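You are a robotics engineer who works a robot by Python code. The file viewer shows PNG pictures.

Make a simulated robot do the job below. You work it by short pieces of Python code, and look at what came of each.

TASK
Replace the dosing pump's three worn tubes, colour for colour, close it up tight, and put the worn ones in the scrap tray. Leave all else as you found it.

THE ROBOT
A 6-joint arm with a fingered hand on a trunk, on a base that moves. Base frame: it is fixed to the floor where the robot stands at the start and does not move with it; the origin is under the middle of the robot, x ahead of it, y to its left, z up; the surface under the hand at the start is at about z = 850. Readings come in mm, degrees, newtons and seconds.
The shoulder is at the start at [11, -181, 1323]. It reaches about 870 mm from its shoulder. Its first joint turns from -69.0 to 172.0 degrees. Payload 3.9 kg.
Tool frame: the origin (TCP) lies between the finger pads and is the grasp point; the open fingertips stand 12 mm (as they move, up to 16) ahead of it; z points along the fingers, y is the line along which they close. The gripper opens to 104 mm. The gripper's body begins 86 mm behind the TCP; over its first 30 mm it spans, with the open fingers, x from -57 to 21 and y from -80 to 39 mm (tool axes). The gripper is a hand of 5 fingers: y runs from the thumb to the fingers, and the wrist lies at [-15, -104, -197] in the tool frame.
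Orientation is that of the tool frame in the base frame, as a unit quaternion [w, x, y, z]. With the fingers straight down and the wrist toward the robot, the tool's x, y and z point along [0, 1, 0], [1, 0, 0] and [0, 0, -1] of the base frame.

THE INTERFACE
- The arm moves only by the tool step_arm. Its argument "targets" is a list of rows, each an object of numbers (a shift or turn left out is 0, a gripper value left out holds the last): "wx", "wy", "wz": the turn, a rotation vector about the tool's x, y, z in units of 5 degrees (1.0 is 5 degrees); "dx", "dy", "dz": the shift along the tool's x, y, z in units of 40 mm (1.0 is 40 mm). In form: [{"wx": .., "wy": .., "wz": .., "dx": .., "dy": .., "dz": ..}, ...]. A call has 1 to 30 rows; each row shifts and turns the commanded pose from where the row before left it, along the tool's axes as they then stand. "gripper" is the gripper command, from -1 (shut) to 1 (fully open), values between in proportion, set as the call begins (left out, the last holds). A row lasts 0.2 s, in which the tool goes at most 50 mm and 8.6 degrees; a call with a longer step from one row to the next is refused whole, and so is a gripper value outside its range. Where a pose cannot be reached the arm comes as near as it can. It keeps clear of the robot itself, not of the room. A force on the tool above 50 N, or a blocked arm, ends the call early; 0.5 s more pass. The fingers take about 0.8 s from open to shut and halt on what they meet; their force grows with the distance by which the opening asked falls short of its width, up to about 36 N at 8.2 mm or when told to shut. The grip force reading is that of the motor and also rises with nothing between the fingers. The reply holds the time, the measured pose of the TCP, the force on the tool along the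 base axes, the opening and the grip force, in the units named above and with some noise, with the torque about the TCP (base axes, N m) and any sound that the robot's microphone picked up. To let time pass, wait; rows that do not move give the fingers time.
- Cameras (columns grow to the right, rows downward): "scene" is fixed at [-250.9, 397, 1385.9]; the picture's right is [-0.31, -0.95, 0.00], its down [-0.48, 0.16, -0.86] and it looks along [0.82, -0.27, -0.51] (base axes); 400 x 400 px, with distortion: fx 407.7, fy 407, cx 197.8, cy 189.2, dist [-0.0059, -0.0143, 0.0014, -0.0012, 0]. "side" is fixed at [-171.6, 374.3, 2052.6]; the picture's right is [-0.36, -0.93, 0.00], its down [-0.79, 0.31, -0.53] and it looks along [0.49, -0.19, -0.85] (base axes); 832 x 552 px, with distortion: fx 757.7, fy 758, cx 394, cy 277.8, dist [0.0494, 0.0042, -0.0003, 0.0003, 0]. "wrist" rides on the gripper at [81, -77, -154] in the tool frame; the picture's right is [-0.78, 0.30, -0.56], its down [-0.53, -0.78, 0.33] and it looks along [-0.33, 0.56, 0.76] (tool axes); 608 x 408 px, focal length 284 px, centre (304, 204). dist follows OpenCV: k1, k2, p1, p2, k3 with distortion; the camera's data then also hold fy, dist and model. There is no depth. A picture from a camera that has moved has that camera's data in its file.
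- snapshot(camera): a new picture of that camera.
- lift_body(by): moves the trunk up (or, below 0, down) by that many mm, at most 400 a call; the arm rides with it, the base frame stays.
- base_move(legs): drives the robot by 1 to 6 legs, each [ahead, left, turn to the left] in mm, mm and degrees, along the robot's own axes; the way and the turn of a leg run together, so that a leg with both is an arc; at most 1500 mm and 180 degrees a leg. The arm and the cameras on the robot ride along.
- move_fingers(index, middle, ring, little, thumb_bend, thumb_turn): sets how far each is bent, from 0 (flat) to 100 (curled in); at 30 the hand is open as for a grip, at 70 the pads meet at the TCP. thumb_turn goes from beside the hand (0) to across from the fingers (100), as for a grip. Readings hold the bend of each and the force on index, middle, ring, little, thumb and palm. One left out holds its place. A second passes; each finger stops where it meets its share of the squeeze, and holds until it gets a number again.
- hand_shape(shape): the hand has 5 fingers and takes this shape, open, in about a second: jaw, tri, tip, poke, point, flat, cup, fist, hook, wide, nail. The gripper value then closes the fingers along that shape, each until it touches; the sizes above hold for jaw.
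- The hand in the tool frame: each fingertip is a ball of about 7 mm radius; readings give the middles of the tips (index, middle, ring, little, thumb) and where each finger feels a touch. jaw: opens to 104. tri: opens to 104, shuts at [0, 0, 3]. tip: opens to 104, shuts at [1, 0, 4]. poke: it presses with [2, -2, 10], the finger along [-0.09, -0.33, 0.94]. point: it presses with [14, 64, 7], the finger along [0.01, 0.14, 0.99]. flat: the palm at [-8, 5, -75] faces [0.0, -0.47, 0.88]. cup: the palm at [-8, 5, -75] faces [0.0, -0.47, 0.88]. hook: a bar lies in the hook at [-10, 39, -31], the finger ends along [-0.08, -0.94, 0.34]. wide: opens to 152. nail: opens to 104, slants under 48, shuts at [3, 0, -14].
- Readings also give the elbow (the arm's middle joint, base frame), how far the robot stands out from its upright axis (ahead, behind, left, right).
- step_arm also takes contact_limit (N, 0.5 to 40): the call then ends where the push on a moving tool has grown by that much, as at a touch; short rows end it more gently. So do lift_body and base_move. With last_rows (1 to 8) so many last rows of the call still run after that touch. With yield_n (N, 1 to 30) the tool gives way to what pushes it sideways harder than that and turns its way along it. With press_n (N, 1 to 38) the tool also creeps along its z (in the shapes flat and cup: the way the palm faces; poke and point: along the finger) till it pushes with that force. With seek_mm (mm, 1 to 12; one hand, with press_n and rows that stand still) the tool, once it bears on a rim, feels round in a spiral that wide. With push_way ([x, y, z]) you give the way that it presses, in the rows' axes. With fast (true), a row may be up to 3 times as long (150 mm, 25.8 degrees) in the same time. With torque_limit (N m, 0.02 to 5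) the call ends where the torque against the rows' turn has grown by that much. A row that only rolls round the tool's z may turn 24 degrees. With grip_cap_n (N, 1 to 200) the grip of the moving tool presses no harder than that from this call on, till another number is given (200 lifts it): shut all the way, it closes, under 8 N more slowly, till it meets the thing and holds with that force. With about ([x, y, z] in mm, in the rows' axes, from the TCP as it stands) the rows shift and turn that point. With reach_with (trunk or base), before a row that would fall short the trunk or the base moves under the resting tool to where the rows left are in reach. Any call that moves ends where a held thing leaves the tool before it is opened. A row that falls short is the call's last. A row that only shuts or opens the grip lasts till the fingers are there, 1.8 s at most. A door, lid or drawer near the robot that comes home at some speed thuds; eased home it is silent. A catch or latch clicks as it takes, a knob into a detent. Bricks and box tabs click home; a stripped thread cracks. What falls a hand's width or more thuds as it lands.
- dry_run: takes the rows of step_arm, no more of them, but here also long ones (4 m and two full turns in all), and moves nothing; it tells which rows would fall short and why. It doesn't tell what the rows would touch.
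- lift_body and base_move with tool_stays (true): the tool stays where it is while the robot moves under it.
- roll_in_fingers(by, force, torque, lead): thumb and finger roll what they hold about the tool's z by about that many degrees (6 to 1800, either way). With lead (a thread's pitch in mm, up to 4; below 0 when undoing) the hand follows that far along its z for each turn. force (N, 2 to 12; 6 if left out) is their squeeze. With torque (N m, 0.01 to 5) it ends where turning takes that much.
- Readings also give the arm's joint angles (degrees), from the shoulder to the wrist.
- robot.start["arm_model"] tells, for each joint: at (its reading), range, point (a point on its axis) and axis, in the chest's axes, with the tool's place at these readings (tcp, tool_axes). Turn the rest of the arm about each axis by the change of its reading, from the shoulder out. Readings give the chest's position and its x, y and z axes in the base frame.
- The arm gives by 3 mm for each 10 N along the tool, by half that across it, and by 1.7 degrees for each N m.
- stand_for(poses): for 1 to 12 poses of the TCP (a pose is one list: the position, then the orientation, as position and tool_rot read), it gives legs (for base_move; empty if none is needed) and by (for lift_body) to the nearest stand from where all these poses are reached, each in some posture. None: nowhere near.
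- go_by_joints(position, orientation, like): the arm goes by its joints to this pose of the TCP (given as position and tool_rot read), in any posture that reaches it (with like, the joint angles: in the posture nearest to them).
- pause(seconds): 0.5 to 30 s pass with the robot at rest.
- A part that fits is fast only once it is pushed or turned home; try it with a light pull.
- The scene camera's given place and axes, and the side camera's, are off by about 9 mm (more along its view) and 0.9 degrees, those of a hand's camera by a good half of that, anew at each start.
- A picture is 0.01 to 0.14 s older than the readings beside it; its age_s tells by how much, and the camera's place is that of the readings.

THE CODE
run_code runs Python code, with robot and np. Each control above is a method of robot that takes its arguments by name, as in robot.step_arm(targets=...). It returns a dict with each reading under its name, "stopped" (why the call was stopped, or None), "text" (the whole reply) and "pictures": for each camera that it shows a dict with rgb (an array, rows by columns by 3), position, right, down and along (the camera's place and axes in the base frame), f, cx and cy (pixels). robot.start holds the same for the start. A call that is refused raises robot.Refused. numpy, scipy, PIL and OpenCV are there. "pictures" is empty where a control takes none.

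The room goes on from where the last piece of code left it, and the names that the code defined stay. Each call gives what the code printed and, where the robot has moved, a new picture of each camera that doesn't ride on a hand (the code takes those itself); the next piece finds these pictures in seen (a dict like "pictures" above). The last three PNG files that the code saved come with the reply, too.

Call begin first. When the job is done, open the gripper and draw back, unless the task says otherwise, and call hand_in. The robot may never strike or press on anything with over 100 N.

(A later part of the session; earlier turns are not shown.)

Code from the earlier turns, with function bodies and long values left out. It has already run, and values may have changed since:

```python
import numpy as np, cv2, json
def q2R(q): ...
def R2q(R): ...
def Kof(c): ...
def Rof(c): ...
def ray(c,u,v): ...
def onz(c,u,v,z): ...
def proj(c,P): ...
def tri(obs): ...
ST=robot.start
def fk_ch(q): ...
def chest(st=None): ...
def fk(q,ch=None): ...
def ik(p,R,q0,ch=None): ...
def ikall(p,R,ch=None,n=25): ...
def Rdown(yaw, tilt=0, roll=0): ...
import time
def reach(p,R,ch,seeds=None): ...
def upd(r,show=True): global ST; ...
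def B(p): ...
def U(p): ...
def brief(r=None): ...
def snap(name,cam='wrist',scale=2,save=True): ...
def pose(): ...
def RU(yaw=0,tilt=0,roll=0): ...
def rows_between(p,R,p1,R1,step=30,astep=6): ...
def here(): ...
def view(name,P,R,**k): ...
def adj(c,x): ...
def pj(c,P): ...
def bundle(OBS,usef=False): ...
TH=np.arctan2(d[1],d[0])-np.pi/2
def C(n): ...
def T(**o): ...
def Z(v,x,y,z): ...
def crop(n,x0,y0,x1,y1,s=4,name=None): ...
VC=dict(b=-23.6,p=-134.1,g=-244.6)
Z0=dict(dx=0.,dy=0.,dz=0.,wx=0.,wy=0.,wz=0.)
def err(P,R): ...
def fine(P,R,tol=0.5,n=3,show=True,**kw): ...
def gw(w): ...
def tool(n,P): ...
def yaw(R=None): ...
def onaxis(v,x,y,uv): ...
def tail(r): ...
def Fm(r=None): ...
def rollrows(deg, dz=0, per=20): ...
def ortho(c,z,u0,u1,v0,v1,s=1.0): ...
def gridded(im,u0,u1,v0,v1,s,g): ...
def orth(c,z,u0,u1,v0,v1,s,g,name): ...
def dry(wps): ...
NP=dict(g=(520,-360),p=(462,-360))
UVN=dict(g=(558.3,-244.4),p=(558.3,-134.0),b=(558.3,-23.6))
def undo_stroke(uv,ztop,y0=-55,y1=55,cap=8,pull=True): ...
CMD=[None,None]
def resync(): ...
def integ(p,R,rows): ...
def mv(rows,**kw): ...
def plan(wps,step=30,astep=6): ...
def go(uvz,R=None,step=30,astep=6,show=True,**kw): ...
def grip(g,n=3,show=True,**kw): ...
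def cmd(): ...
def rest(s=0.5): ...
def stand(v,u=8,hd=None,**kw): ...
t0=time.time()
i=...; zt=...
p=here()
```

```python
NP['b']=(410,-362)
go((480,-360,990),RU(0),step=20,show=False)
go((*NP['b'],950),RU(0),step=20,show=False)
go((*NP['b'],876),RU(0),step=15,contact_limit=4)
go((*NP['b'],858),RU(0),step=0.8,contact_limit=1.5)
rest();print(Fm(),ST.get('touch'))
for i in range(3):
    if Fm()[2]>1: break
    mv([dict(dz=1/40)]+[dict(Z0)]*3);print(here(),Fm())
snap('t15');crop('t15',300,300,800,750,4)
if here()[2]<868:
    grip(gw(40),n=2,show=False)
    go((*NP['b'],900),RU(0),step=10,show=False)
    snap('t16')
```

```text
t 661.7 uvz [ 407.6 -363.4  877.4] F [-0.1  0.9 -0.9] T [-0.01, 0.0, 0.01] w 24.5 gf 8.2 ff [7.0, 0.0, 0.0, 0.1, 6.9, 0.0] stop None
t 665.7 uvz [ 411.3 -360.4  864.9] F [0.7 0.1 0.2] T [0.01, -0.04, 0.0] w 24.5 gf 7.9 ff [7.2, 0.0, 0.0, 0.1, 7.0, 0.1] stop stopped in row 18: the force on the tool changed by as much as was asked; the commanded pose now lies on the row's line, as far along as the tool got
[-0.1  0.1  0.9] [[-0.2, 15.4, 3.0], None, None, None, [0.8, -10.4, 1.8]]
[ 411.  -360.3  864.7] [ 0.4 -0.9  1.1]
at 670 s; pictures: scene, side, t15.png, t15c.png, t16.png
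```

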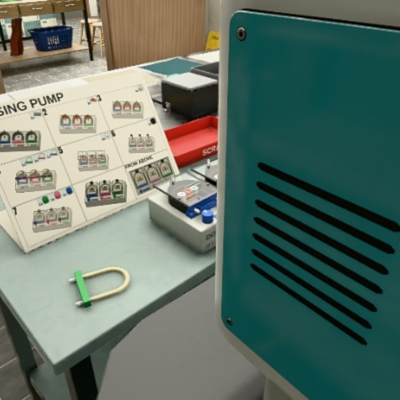

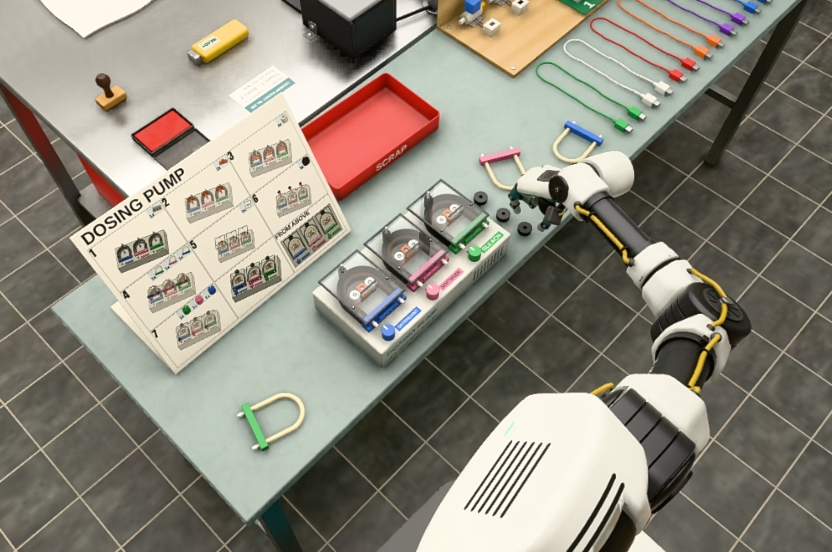

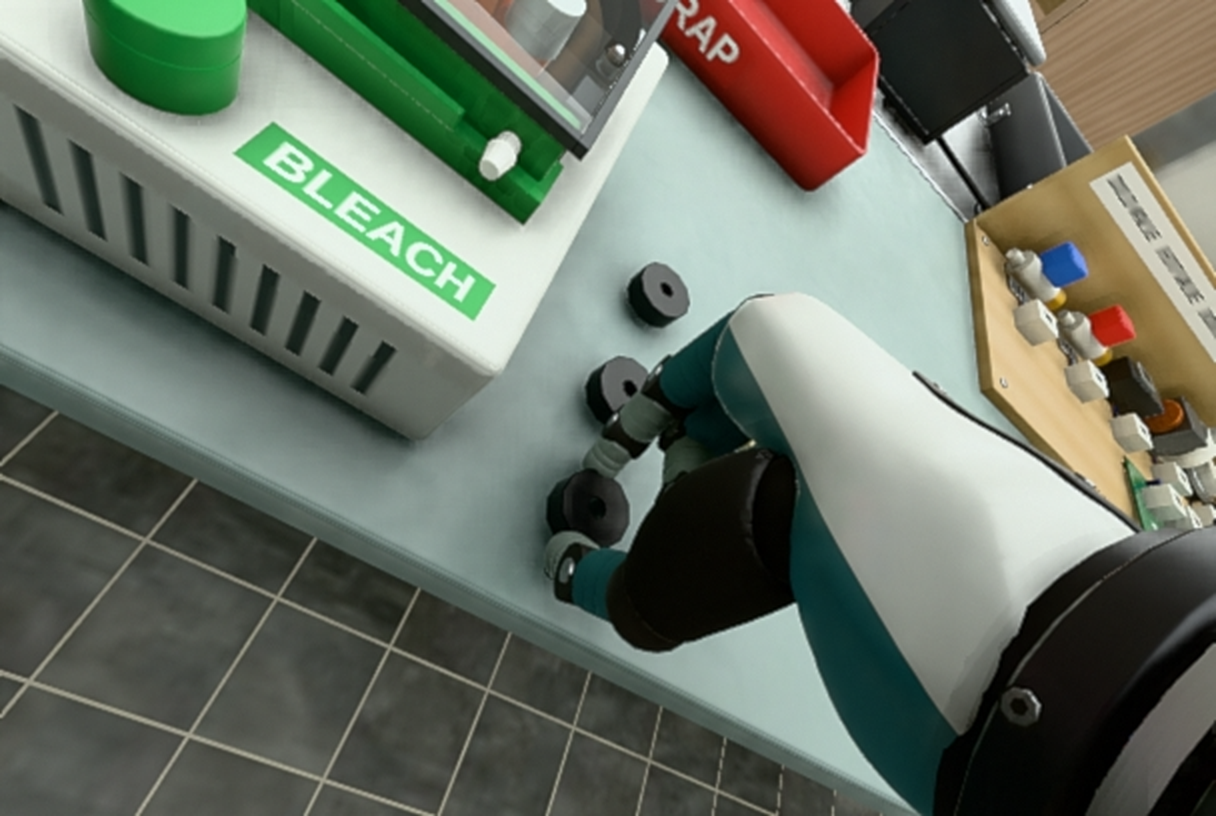

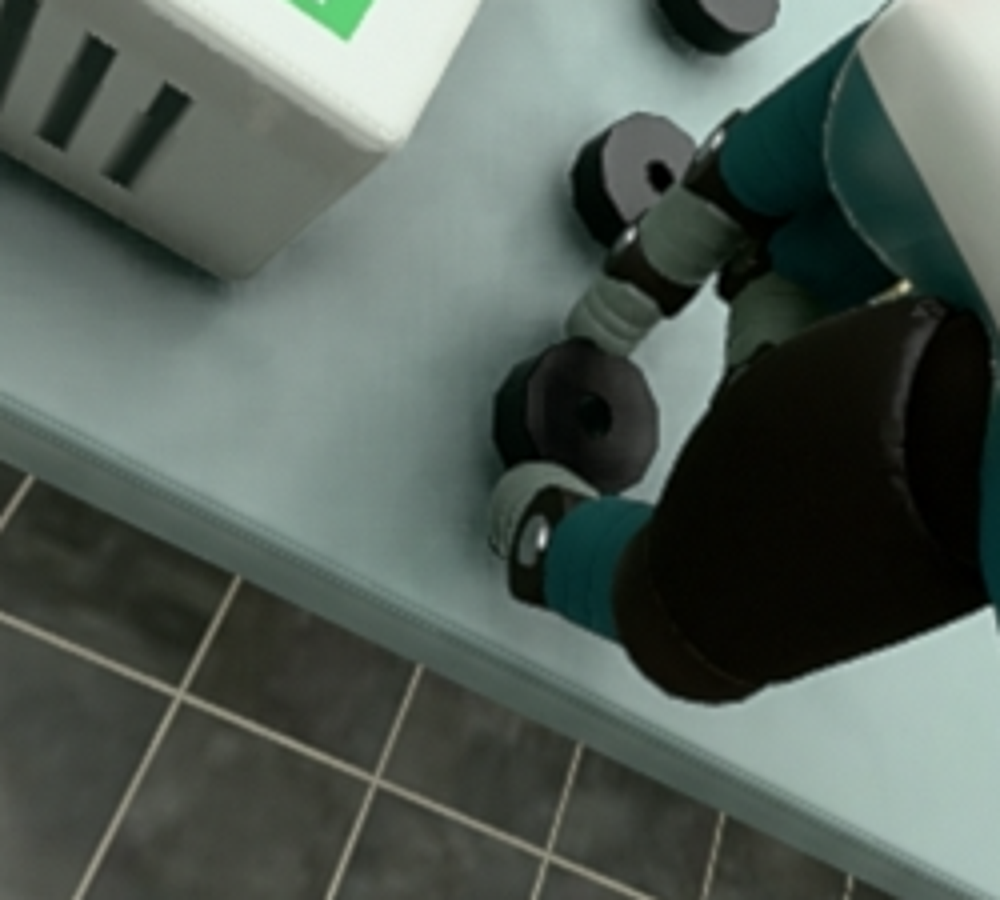

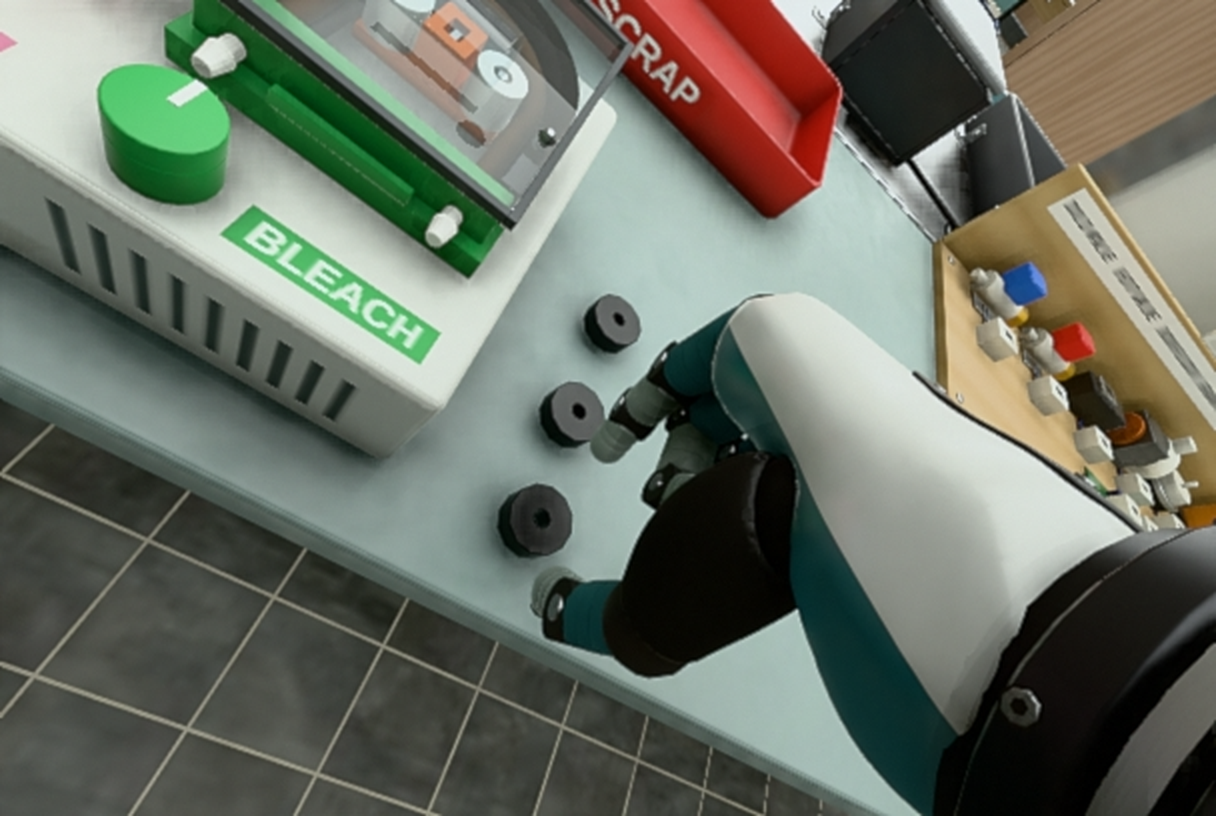

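```python
NP['b']=tuple(Z('t16',542,517,865)[:2]);print(NP['b'],Z('t16',579,411,865),Z('t16',619,319,865))
go((430,-360,960),RU(0),show=False)
go((490,-300,1010),RU(0),show=False)
go((492,-130,1020),RU(0),show=False)
upd(robot.hand_shape(shape='tri'),False);grip(gw(30),show=False)
t=ST['time'];stand(362,hd=0);print(ST['time']-t)
for P in [(555,110),(425,110)]:
    print(P,dry([((492,-24,985),RU(0)),((492,P[1],985),RU(0)),((*P,950),RU(0)),((*P,862),RU(0))]))
go((492,VC['b'],990),RU(0));rest();snap('c1')
```

```text
(np.float64(412.2909755985953), np.float64(-361.6408409572685)) [ 463.1 -358.5  865. ] [ 522.1 -358.8  865. ]
base [ 12.3 359.6   0. ] -0.1 tcp [ 507.6  -14.7 1018. ] 2.1 None
2.7999999999999545
(555, 110) every row is in reach
(425, 110) every row is in reach
t 681.2 uvz [490.9 -23.4 991.7] F [-0.3  0.5 -0.3] T [0.0, -0.02, 0.04] w 30.0 gf 0.0 ff [0.0, 0.0, 0.0, 0.0, 0.0, 0.1] stop None
at 682 s; pictures: scene, side, c1.png
```

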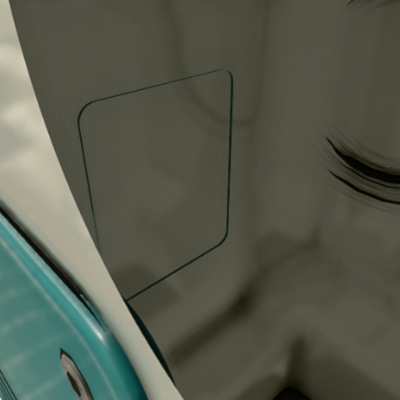

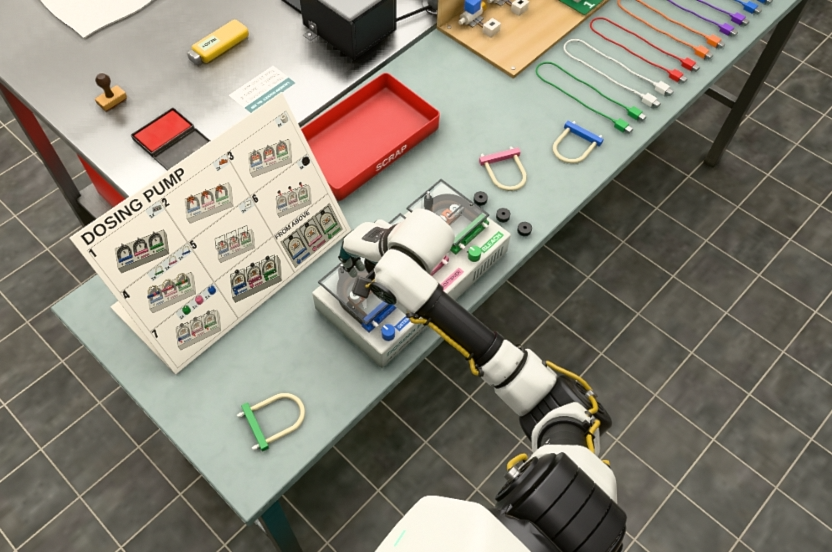

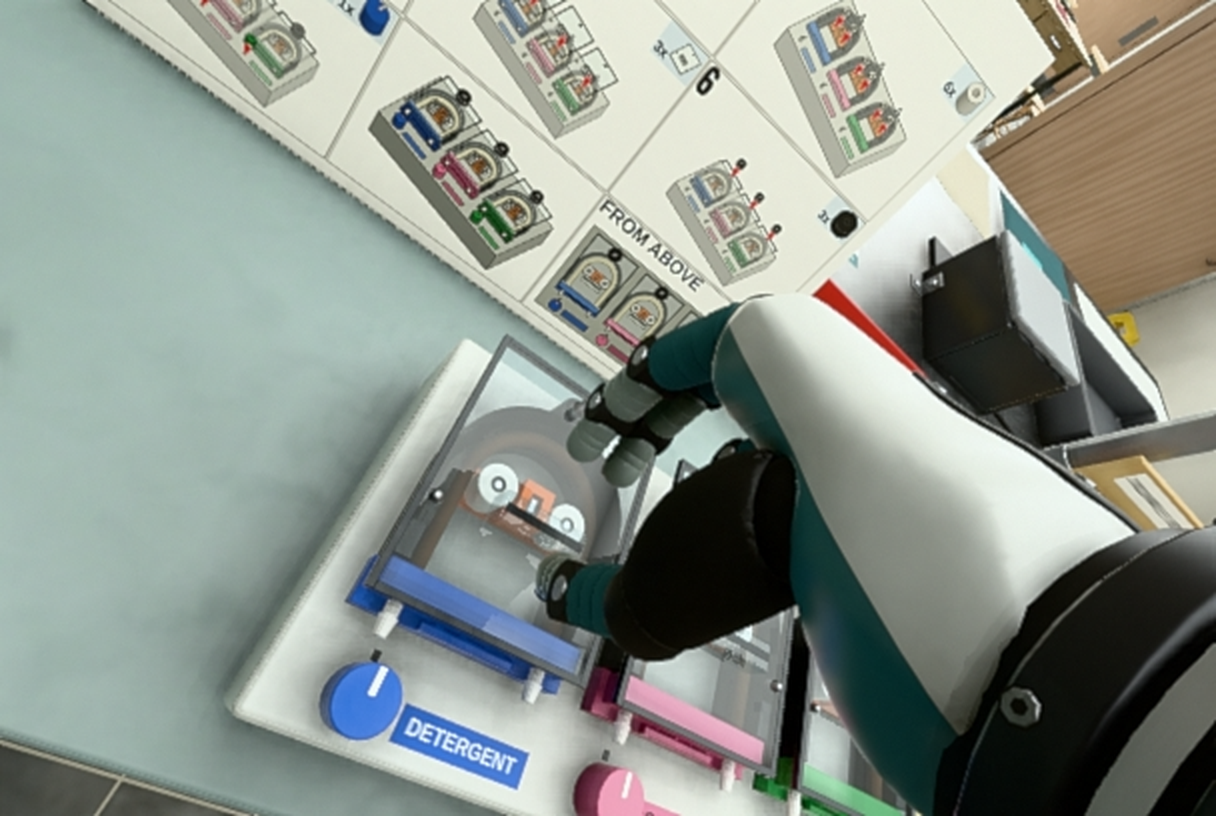

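```python
print(T(c1=(508,508),v3=(361,476),v9=(205,44),v2=(36,294)),T(c1=(581,547),v3=(447,520),v9=(298,176),v2=(163,356)))
FU=492.0
go((FU,VC['b'],955),RU(0),step=6,contact_limit=3)
rest();snap('c2')
grip(-1,grip_cap_n=12,n=4);print(Fm())
snap('c3');crop('c3',300,300,800,750,4)
```

```text
(array([491.7,  -6.8, 959.8]), [1.7, 1.0, 1.2, 1.0]) (array([492.7, -41.7, 958.2]), [2.4, 1.0, 2.6, 1.6])
t 683.7 uvz [490.6 -22.  956.3] F [ 0.4  0.1 -0.3] T [-0.02, 0.01, 0.02] w 30.0 gf 0.1 ff [0.1, 0.1, 0.1, 0.0, 0.0, 0.0] stop None
t 686.1 uvz [490.7 -22.2 956.6] F [ 0.1 -0.5 -0.1] T [-0.03, -0.02, 0.04] w 8.3 gf 12.1 ff [5.3, 7.1, 0.0, 0.0, 12.0, 0.1] stop None
  tips [[8.8, 12.8, 4.0], [-8.0, 12.7, 3.6], [-25.8, -6.9, -62.0], [-35.8, -7.4, -68.3], [0.1, -11.1, 2.6]] [[8.9, 7.8, 4.1], [-8.4, 8.1, 3.4], None, None, [-0.7, -6.1, 3.6]]
[ 0.2 -0.   0.4]
at 686 s; pictures: scene, side, c2.png, c3.png, c3c.png
```

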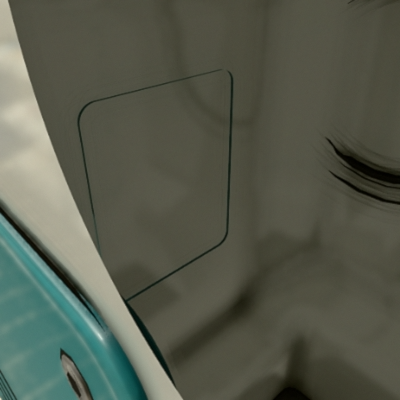

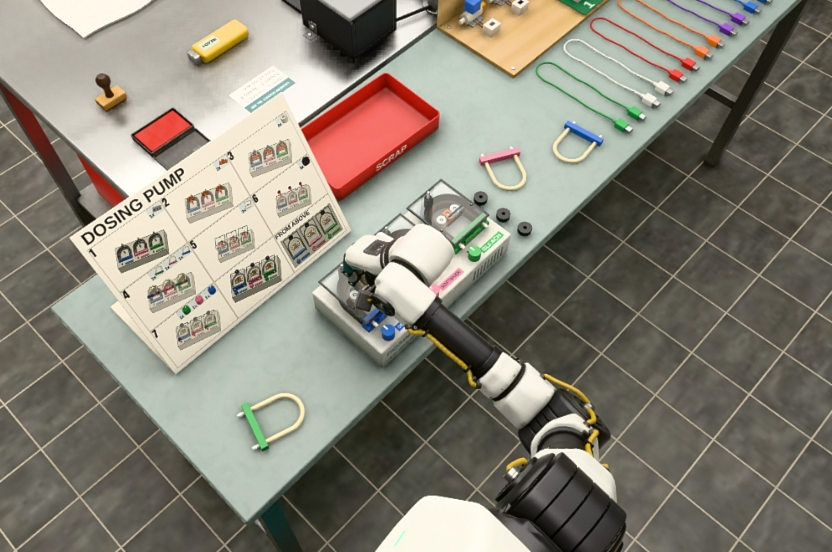

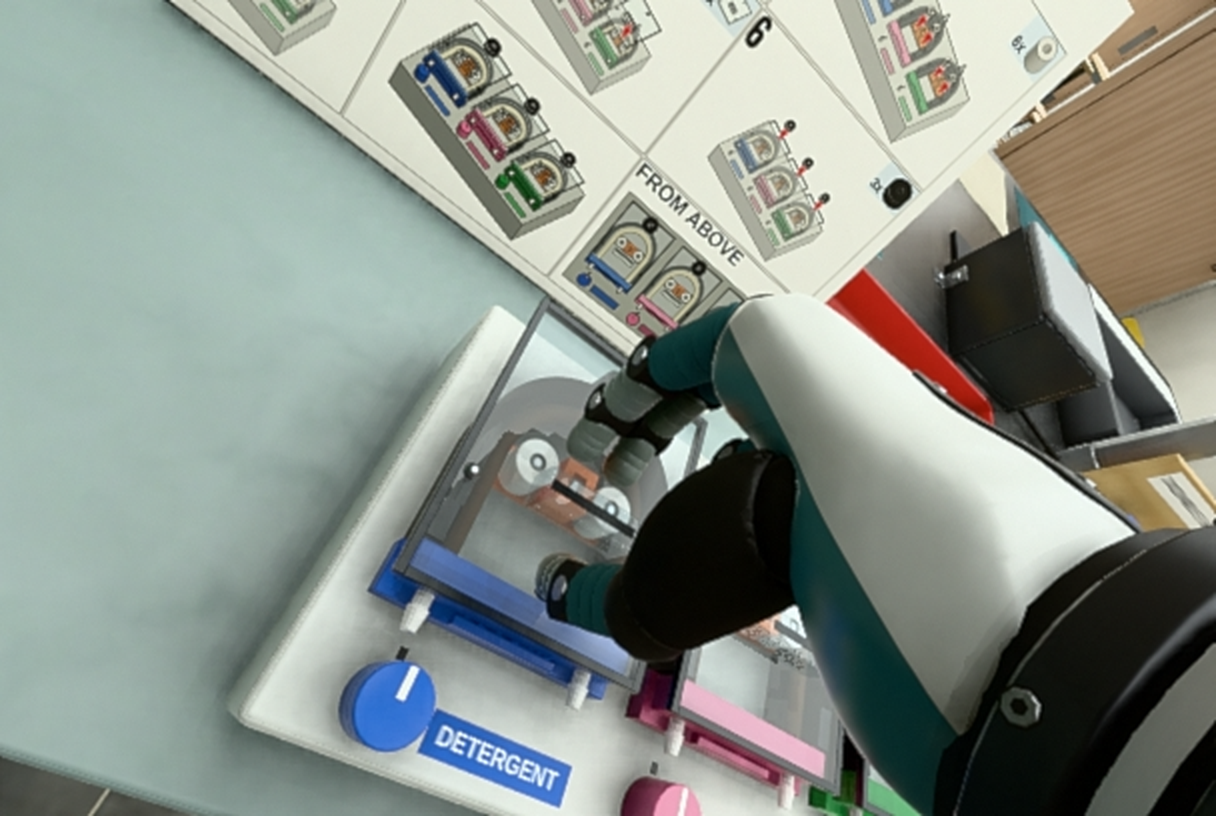

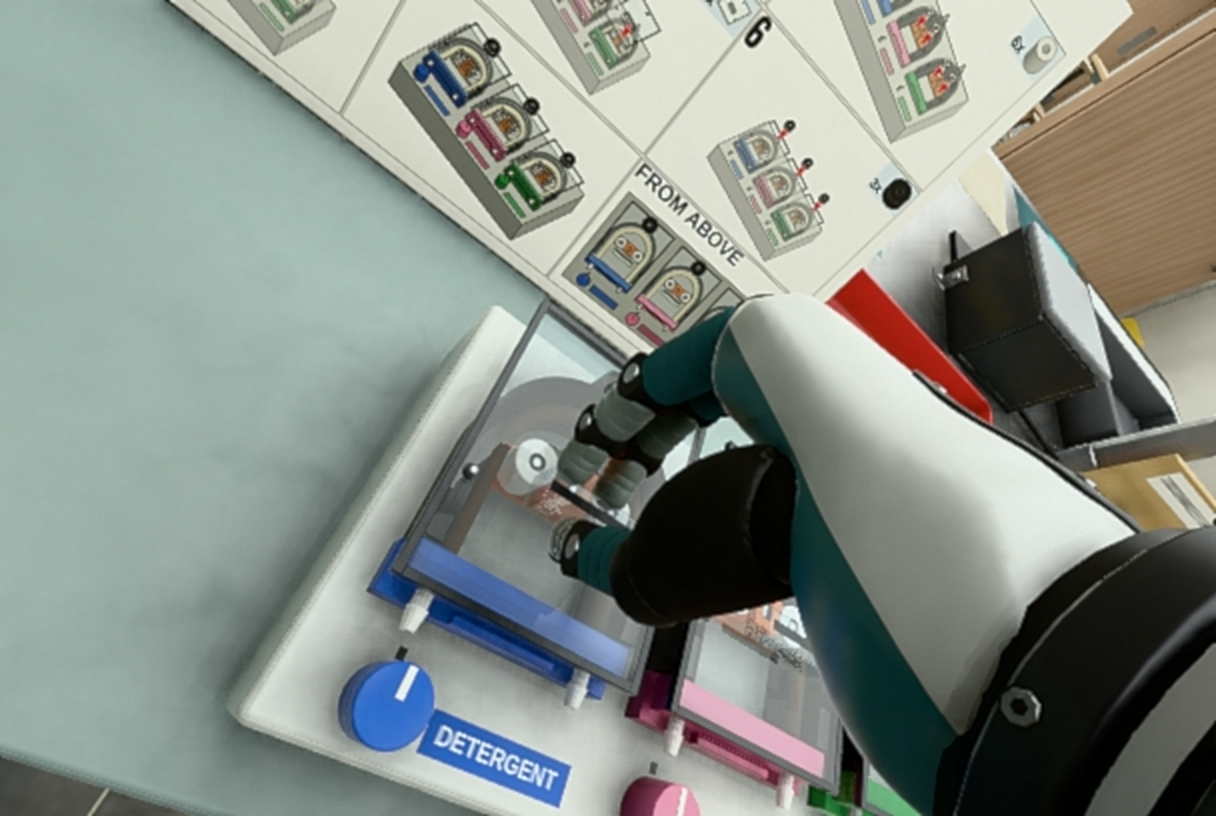

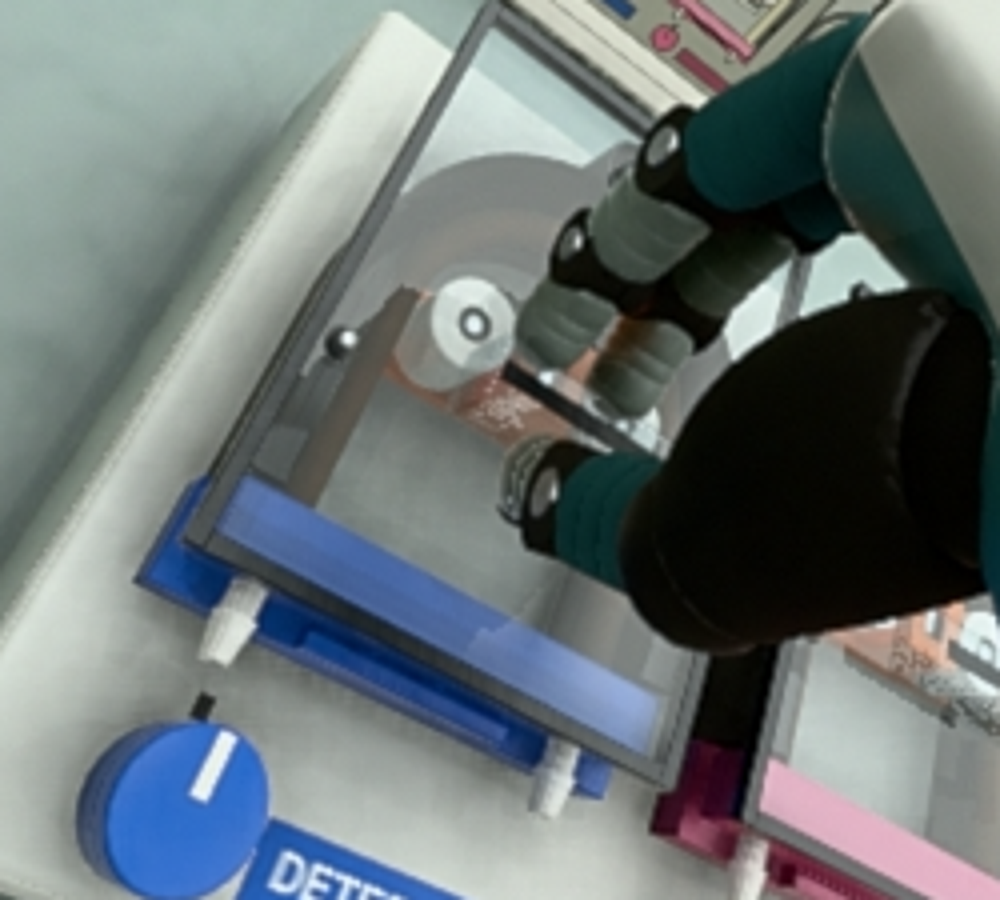

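```python
print(cmd(),err(cmd(),CMD[1]))
p=cmd();go((p[0],p[1],p[2]+6),None,step=1,contact_limit=5);print(Fm())
snap('c4');
if not ST['stopped']:
    go((p[0],p[1],p[2]+22),None,step=2,contact_limit=5)
if not ST['stopped']:
    go((p[0],p[1],1000),None,step=10,contact_limit=5);rest();print(Fm())
snap('c5')
```

```text
[491.5 -23.1 955.4] (array([ 0.8, -0.9, -1.2]), array([ 0.1,  0.1, -0.1]))
t 687.7 uvz [491.8 -23.2 961.3] F [-0.4 -1.  -0.8] T [0.01, 0.0, 0.01] w 8.2 gf 11.9 ff [5.4, 6.6, 0.0, 0.0, 11.9, 0.0] stop None
[-0.4 -1.  -0.8]
t 690.0 uvz [492.7 -24.1 976.7] F [ 0.4  0.9 -0.1] T [0.0, 0.03, 0.02] w 8.2 gf 11.9 ff [5.4, 6.6, 0.0, 0.1, 12.0, 0.0] stop None
t 691.3 uvz [ 492.7  -21.7 1000. ] F [ 0.6 -0.3  0. ] T [0.0, 0.0, 0.03] w 8.2 gf 11.8 ff [5.5, 6.6, 0.0, 0.0, 12.0, 0.0] stop None
[ 0.4 -0.  -0.4]
at 692 s; pictures: scene, side, c4.png, c5.png
```

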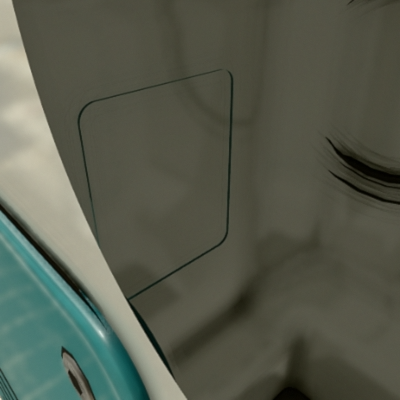

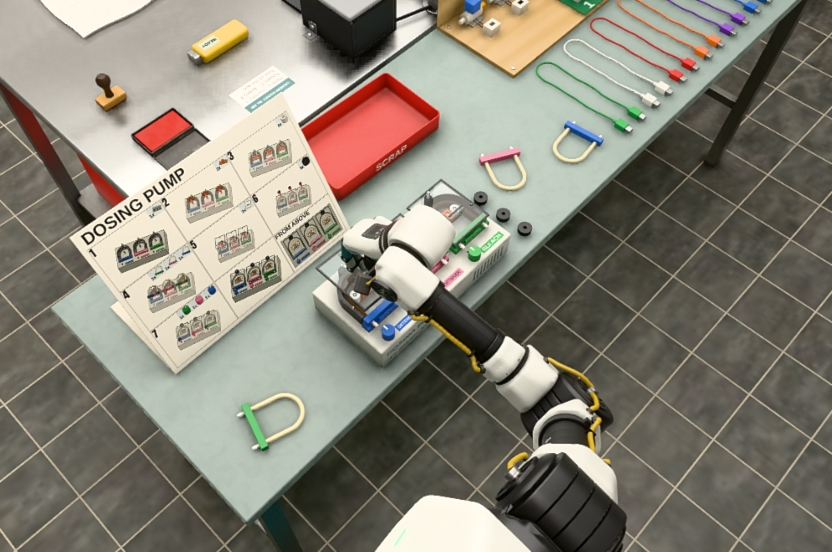

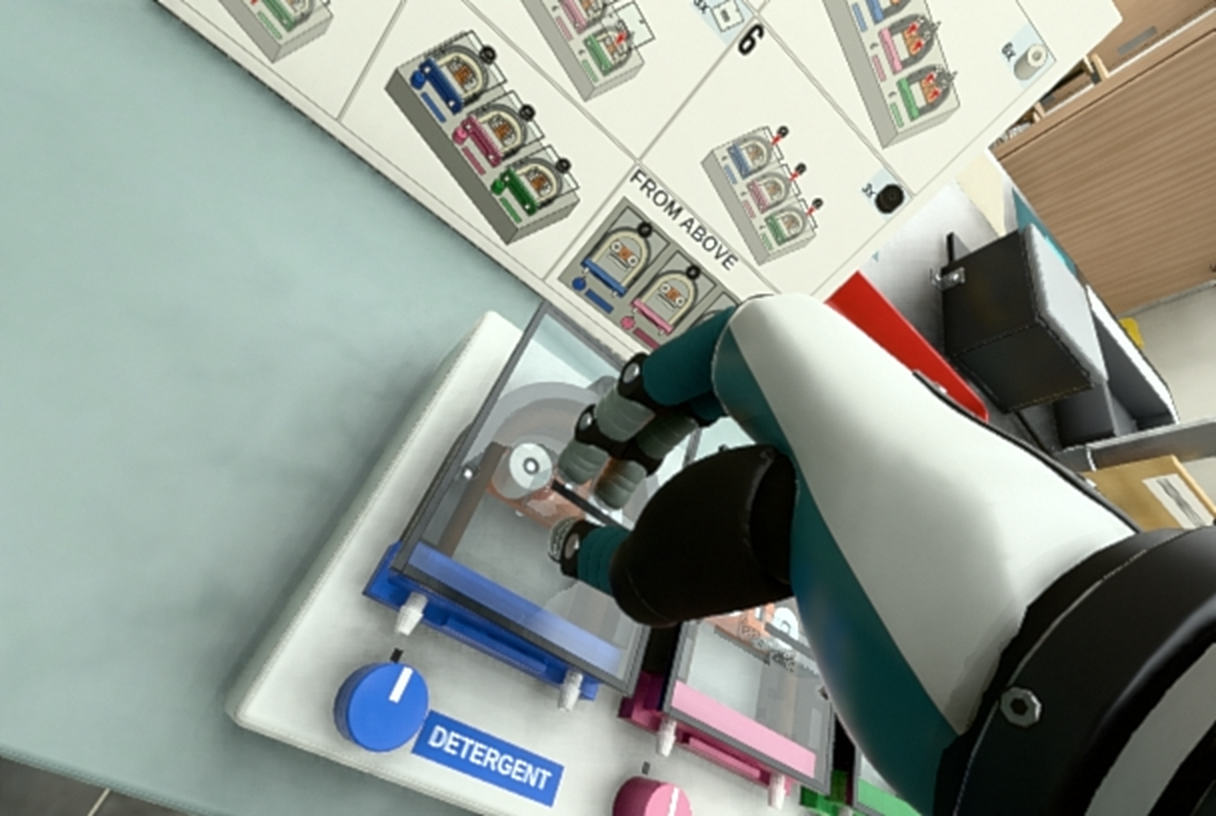

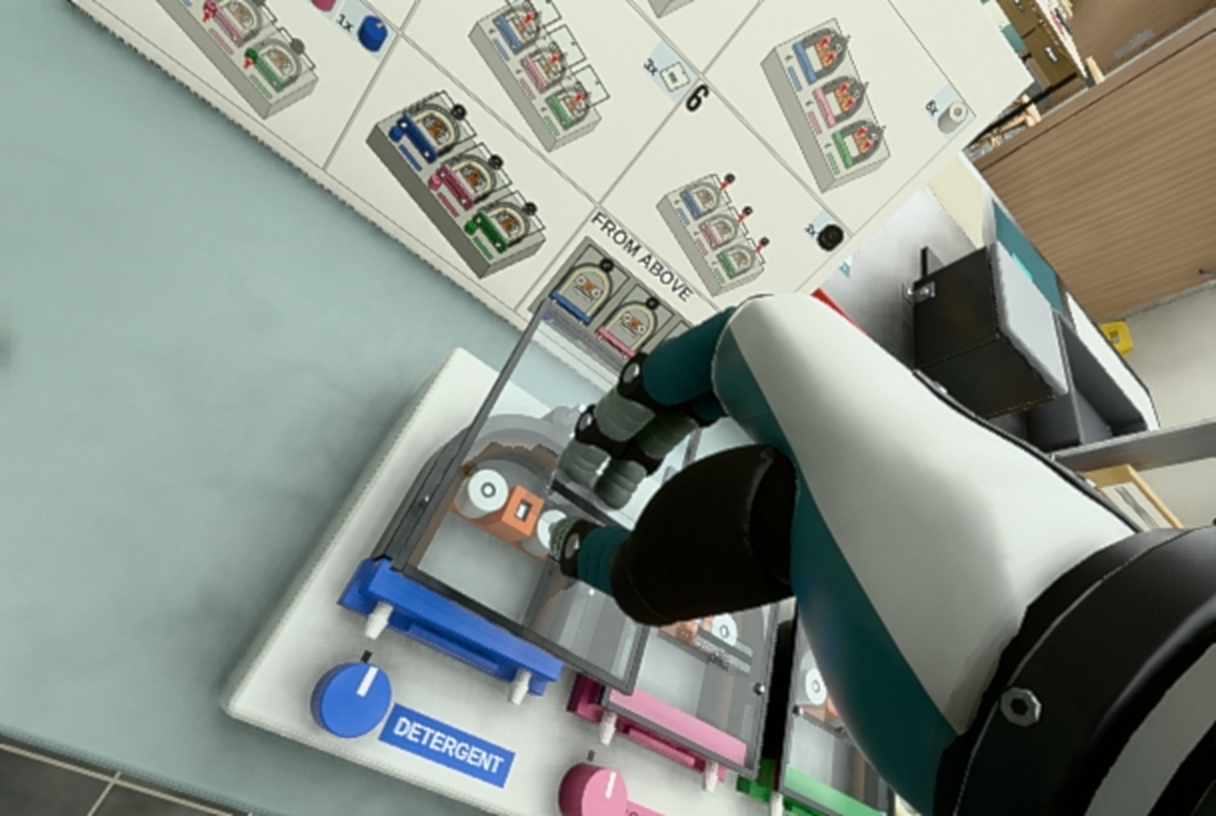

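```python
def setdown(P,R,ztouch,wopen,zfly=1000,name=None,lift=40):
    p=cmd()
    go((P[0],P[1],zfly),R,step=20,show=False)
    if ST['stopped']: brief();return False
    go((P[0],P[1],ztouch+10),R,step=15,contact_limit=4,show=False)
    if ST['stopped']: brief();return False
    go((P[0],P[1],ztouch-8),R,step=0.9,contact_limit=1.8,show=False);rest()
    for i in range(4):
        if Fm()[2]>0.9: break
        mv([dict(dz=0.8/40)]+[dict(Z0)]*3)
    print('down at',here(),Fm())
    if abs(here()[2]-ztouch)>5: print('unexpected height');return False
    if name: snap(name+'a',save=False)
    grip(gw(wopen),n=2,show=False)
    p=cmd();go((p[0],p[1],p[2]+lift),R,step=10,contact_limit=4,show=False);rest()
    if name: snap(name)
    return True
CP=dict(b=(553,110),p=(423,108))
setdown(CP['b'],RU(0),868,32,name='c6')
```

```text
down at [553.5 110.8 869.1] [-0.4  0.8  2.9]
at 709 s; pictures: scene, side, c6.png
```

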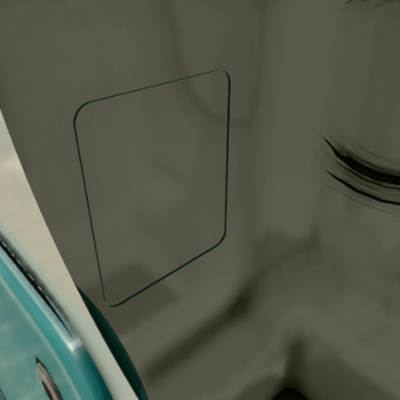

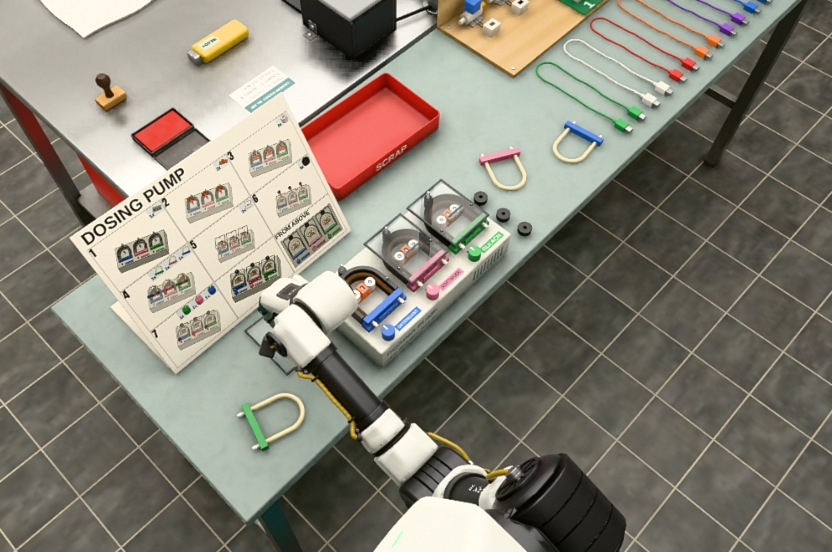

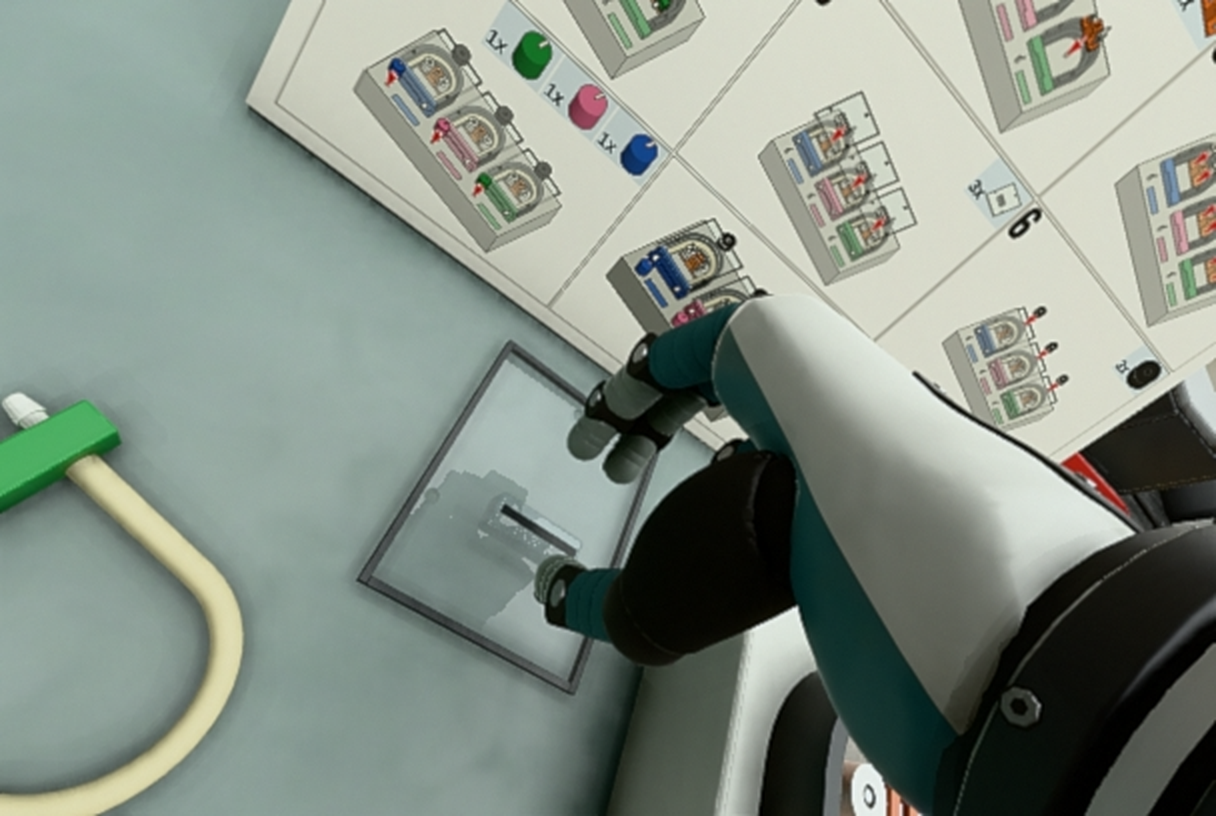

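```python
print('cover b',Z('c6',511,341,853.5),Z('c6',358,579,853.5),Z('c6',574,693,853.5))
print('green loop',[Z('c6',x,y,857) for x,y in [(243,640),(215,730),(150,790),(228,580)]])
def take_cover(k):
    p=cmd();go((p[0],p[1],1000),RU(0),show=False)
    go((FU,VC[k],1000),RU(0),show=False)
    go((FU,VC[k],955),RU(0),step=6,contact_limit=3,show=False)
    if ST['stopped']: brief();return False
    rest();snap('cv'+k+'0',save=False)
    grip(-1,grip_cap_n=12,n=4);snap('cv'+k+'1')
    if min(ST['finger forces'][:2])<2: return False
    p=cmd();go((p[0],p[1],p[2]+6),None,step=1,contact_limit=5,show=False)
    if not ST['stopped']: go((p[0],p[1],p[2]+22),None,step=2,contact_limit=5,show=False)
    if not ST['stopped']: go((p[0],p[1],1000),None,step=10,contact_limit=5,show=False)
    brief();ok=not ST['stopped'];rest();snap('cv'+k+'2');return ok
print(take_cover('p'))
```

```text
cover b [635.9 151.9 853.5] [515.8 157.1 853.5] [513.   62.1 853.5]
green loop [array([486.4, 177.5, 857. ]), array([464.3, 170.4, 857. ]), array([448.1, 176.1, 857. ]), array([499. , 190.7, 857. ])]
t 717.2 uvz [ 491.5 -136.   954.6] F [ 1.3 -1.4  0.9] T [-0.0, -0.01, 0.0] w 13.2 gf 11.5 ff [5.5, 5.7, 0.0, 0.0, 10.0, 0.0] stop None
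  tips [[9.2, 13.1, 3.1], [-8.3, 12.6, 3.5], [-24.4, -7.1, -64.1], [-35.5, -7.4, -68.8], [0.4, -10.5, 1.6]] [[8.8, 8.5, 3.1], [-8.8, 7.8, 3.6], None, None, [-0.9, -6.0, 2.1]]
t 722.3 uvz [ 492.8 -133.5 1000.5] F [-1.5 -0.4 -0.9] T [-0.0, 0.01, 0.02] w 12.8 gf 12.1 ff [4.9, 5.4, 0.0, 0.0, 10.3, 0.1] stop None
True
at 723 s; pictures: scene, side, cvp1.png, cvp2.png
```

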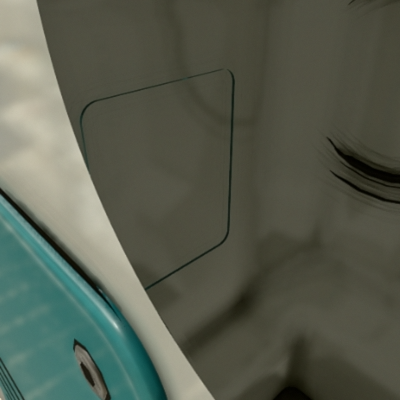

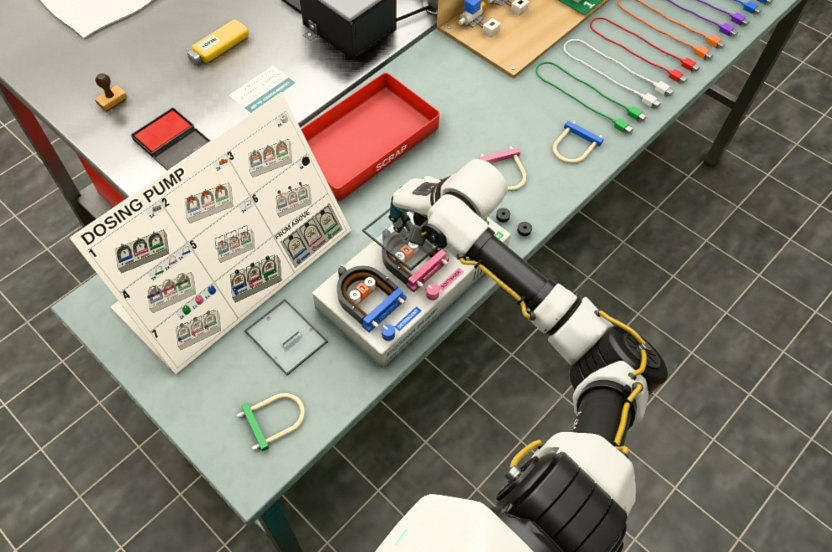

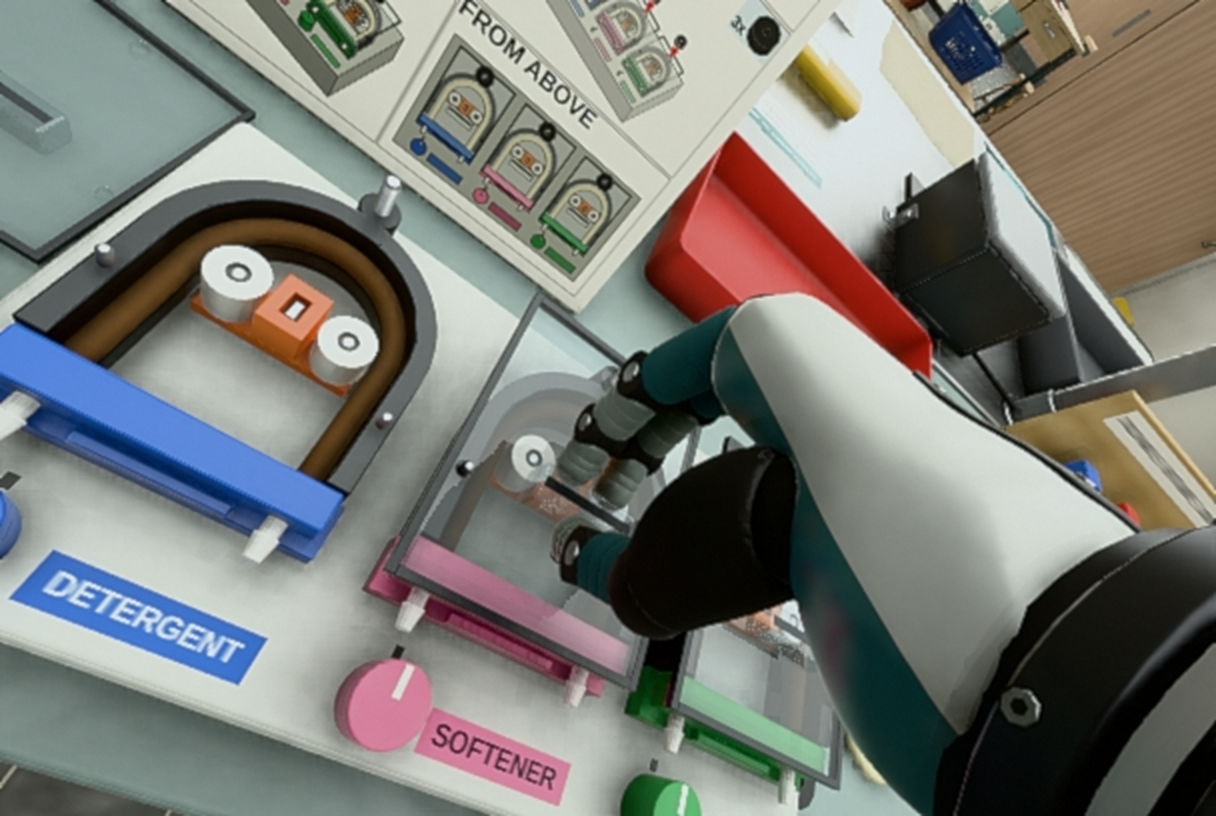

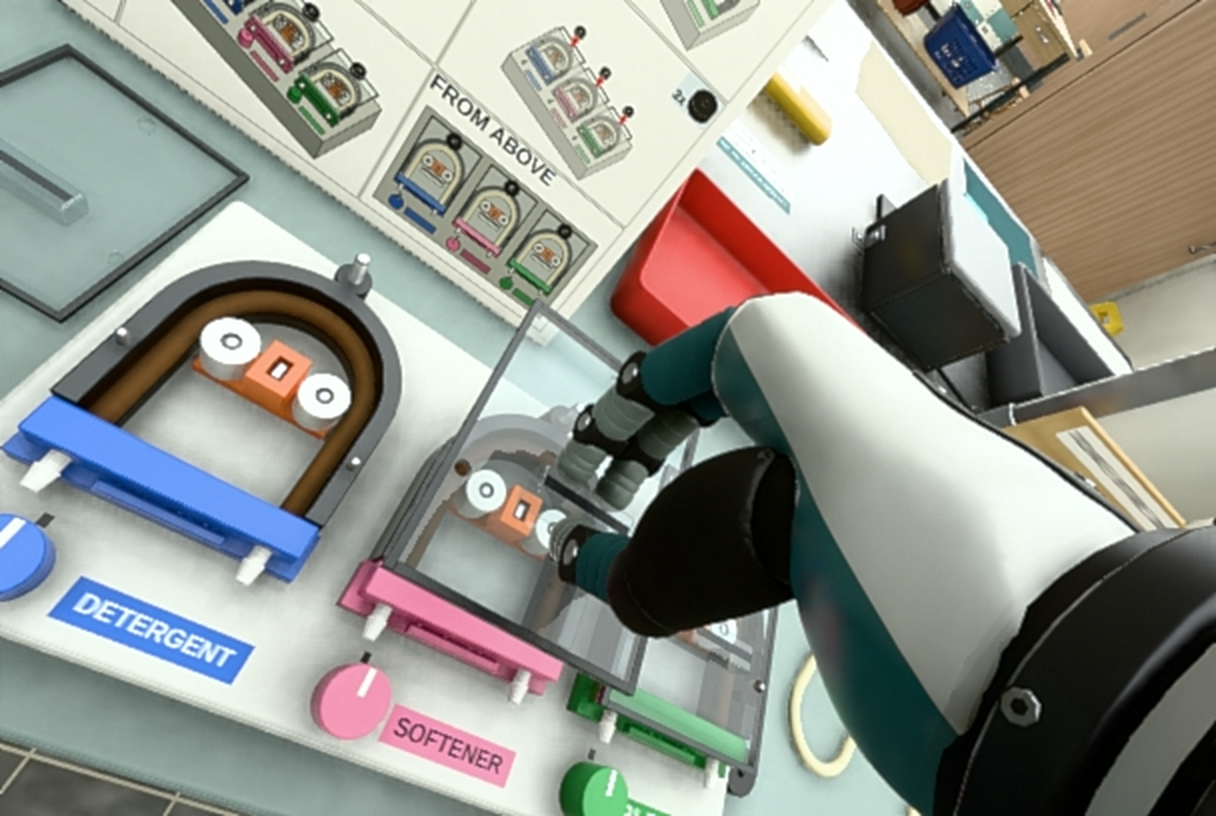

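```python
CP['p']=(425,105)
print(dry([((492,105,1000),RU(0)),((*CP['p'],950),RU(0)),((*CP['p'],862),RU(0))]))
go((492,105,1000),RU(0),step=20,show=False)
print(setdown(CP['p'],RU(0),868,32,zfly=970,name='c7'))
```

```text
every row is in reach
down at [425.6 105.4 869.3] [-0.5  0.1  1.1]
True
at 740 s; pictures: scene, side, c7.png
```

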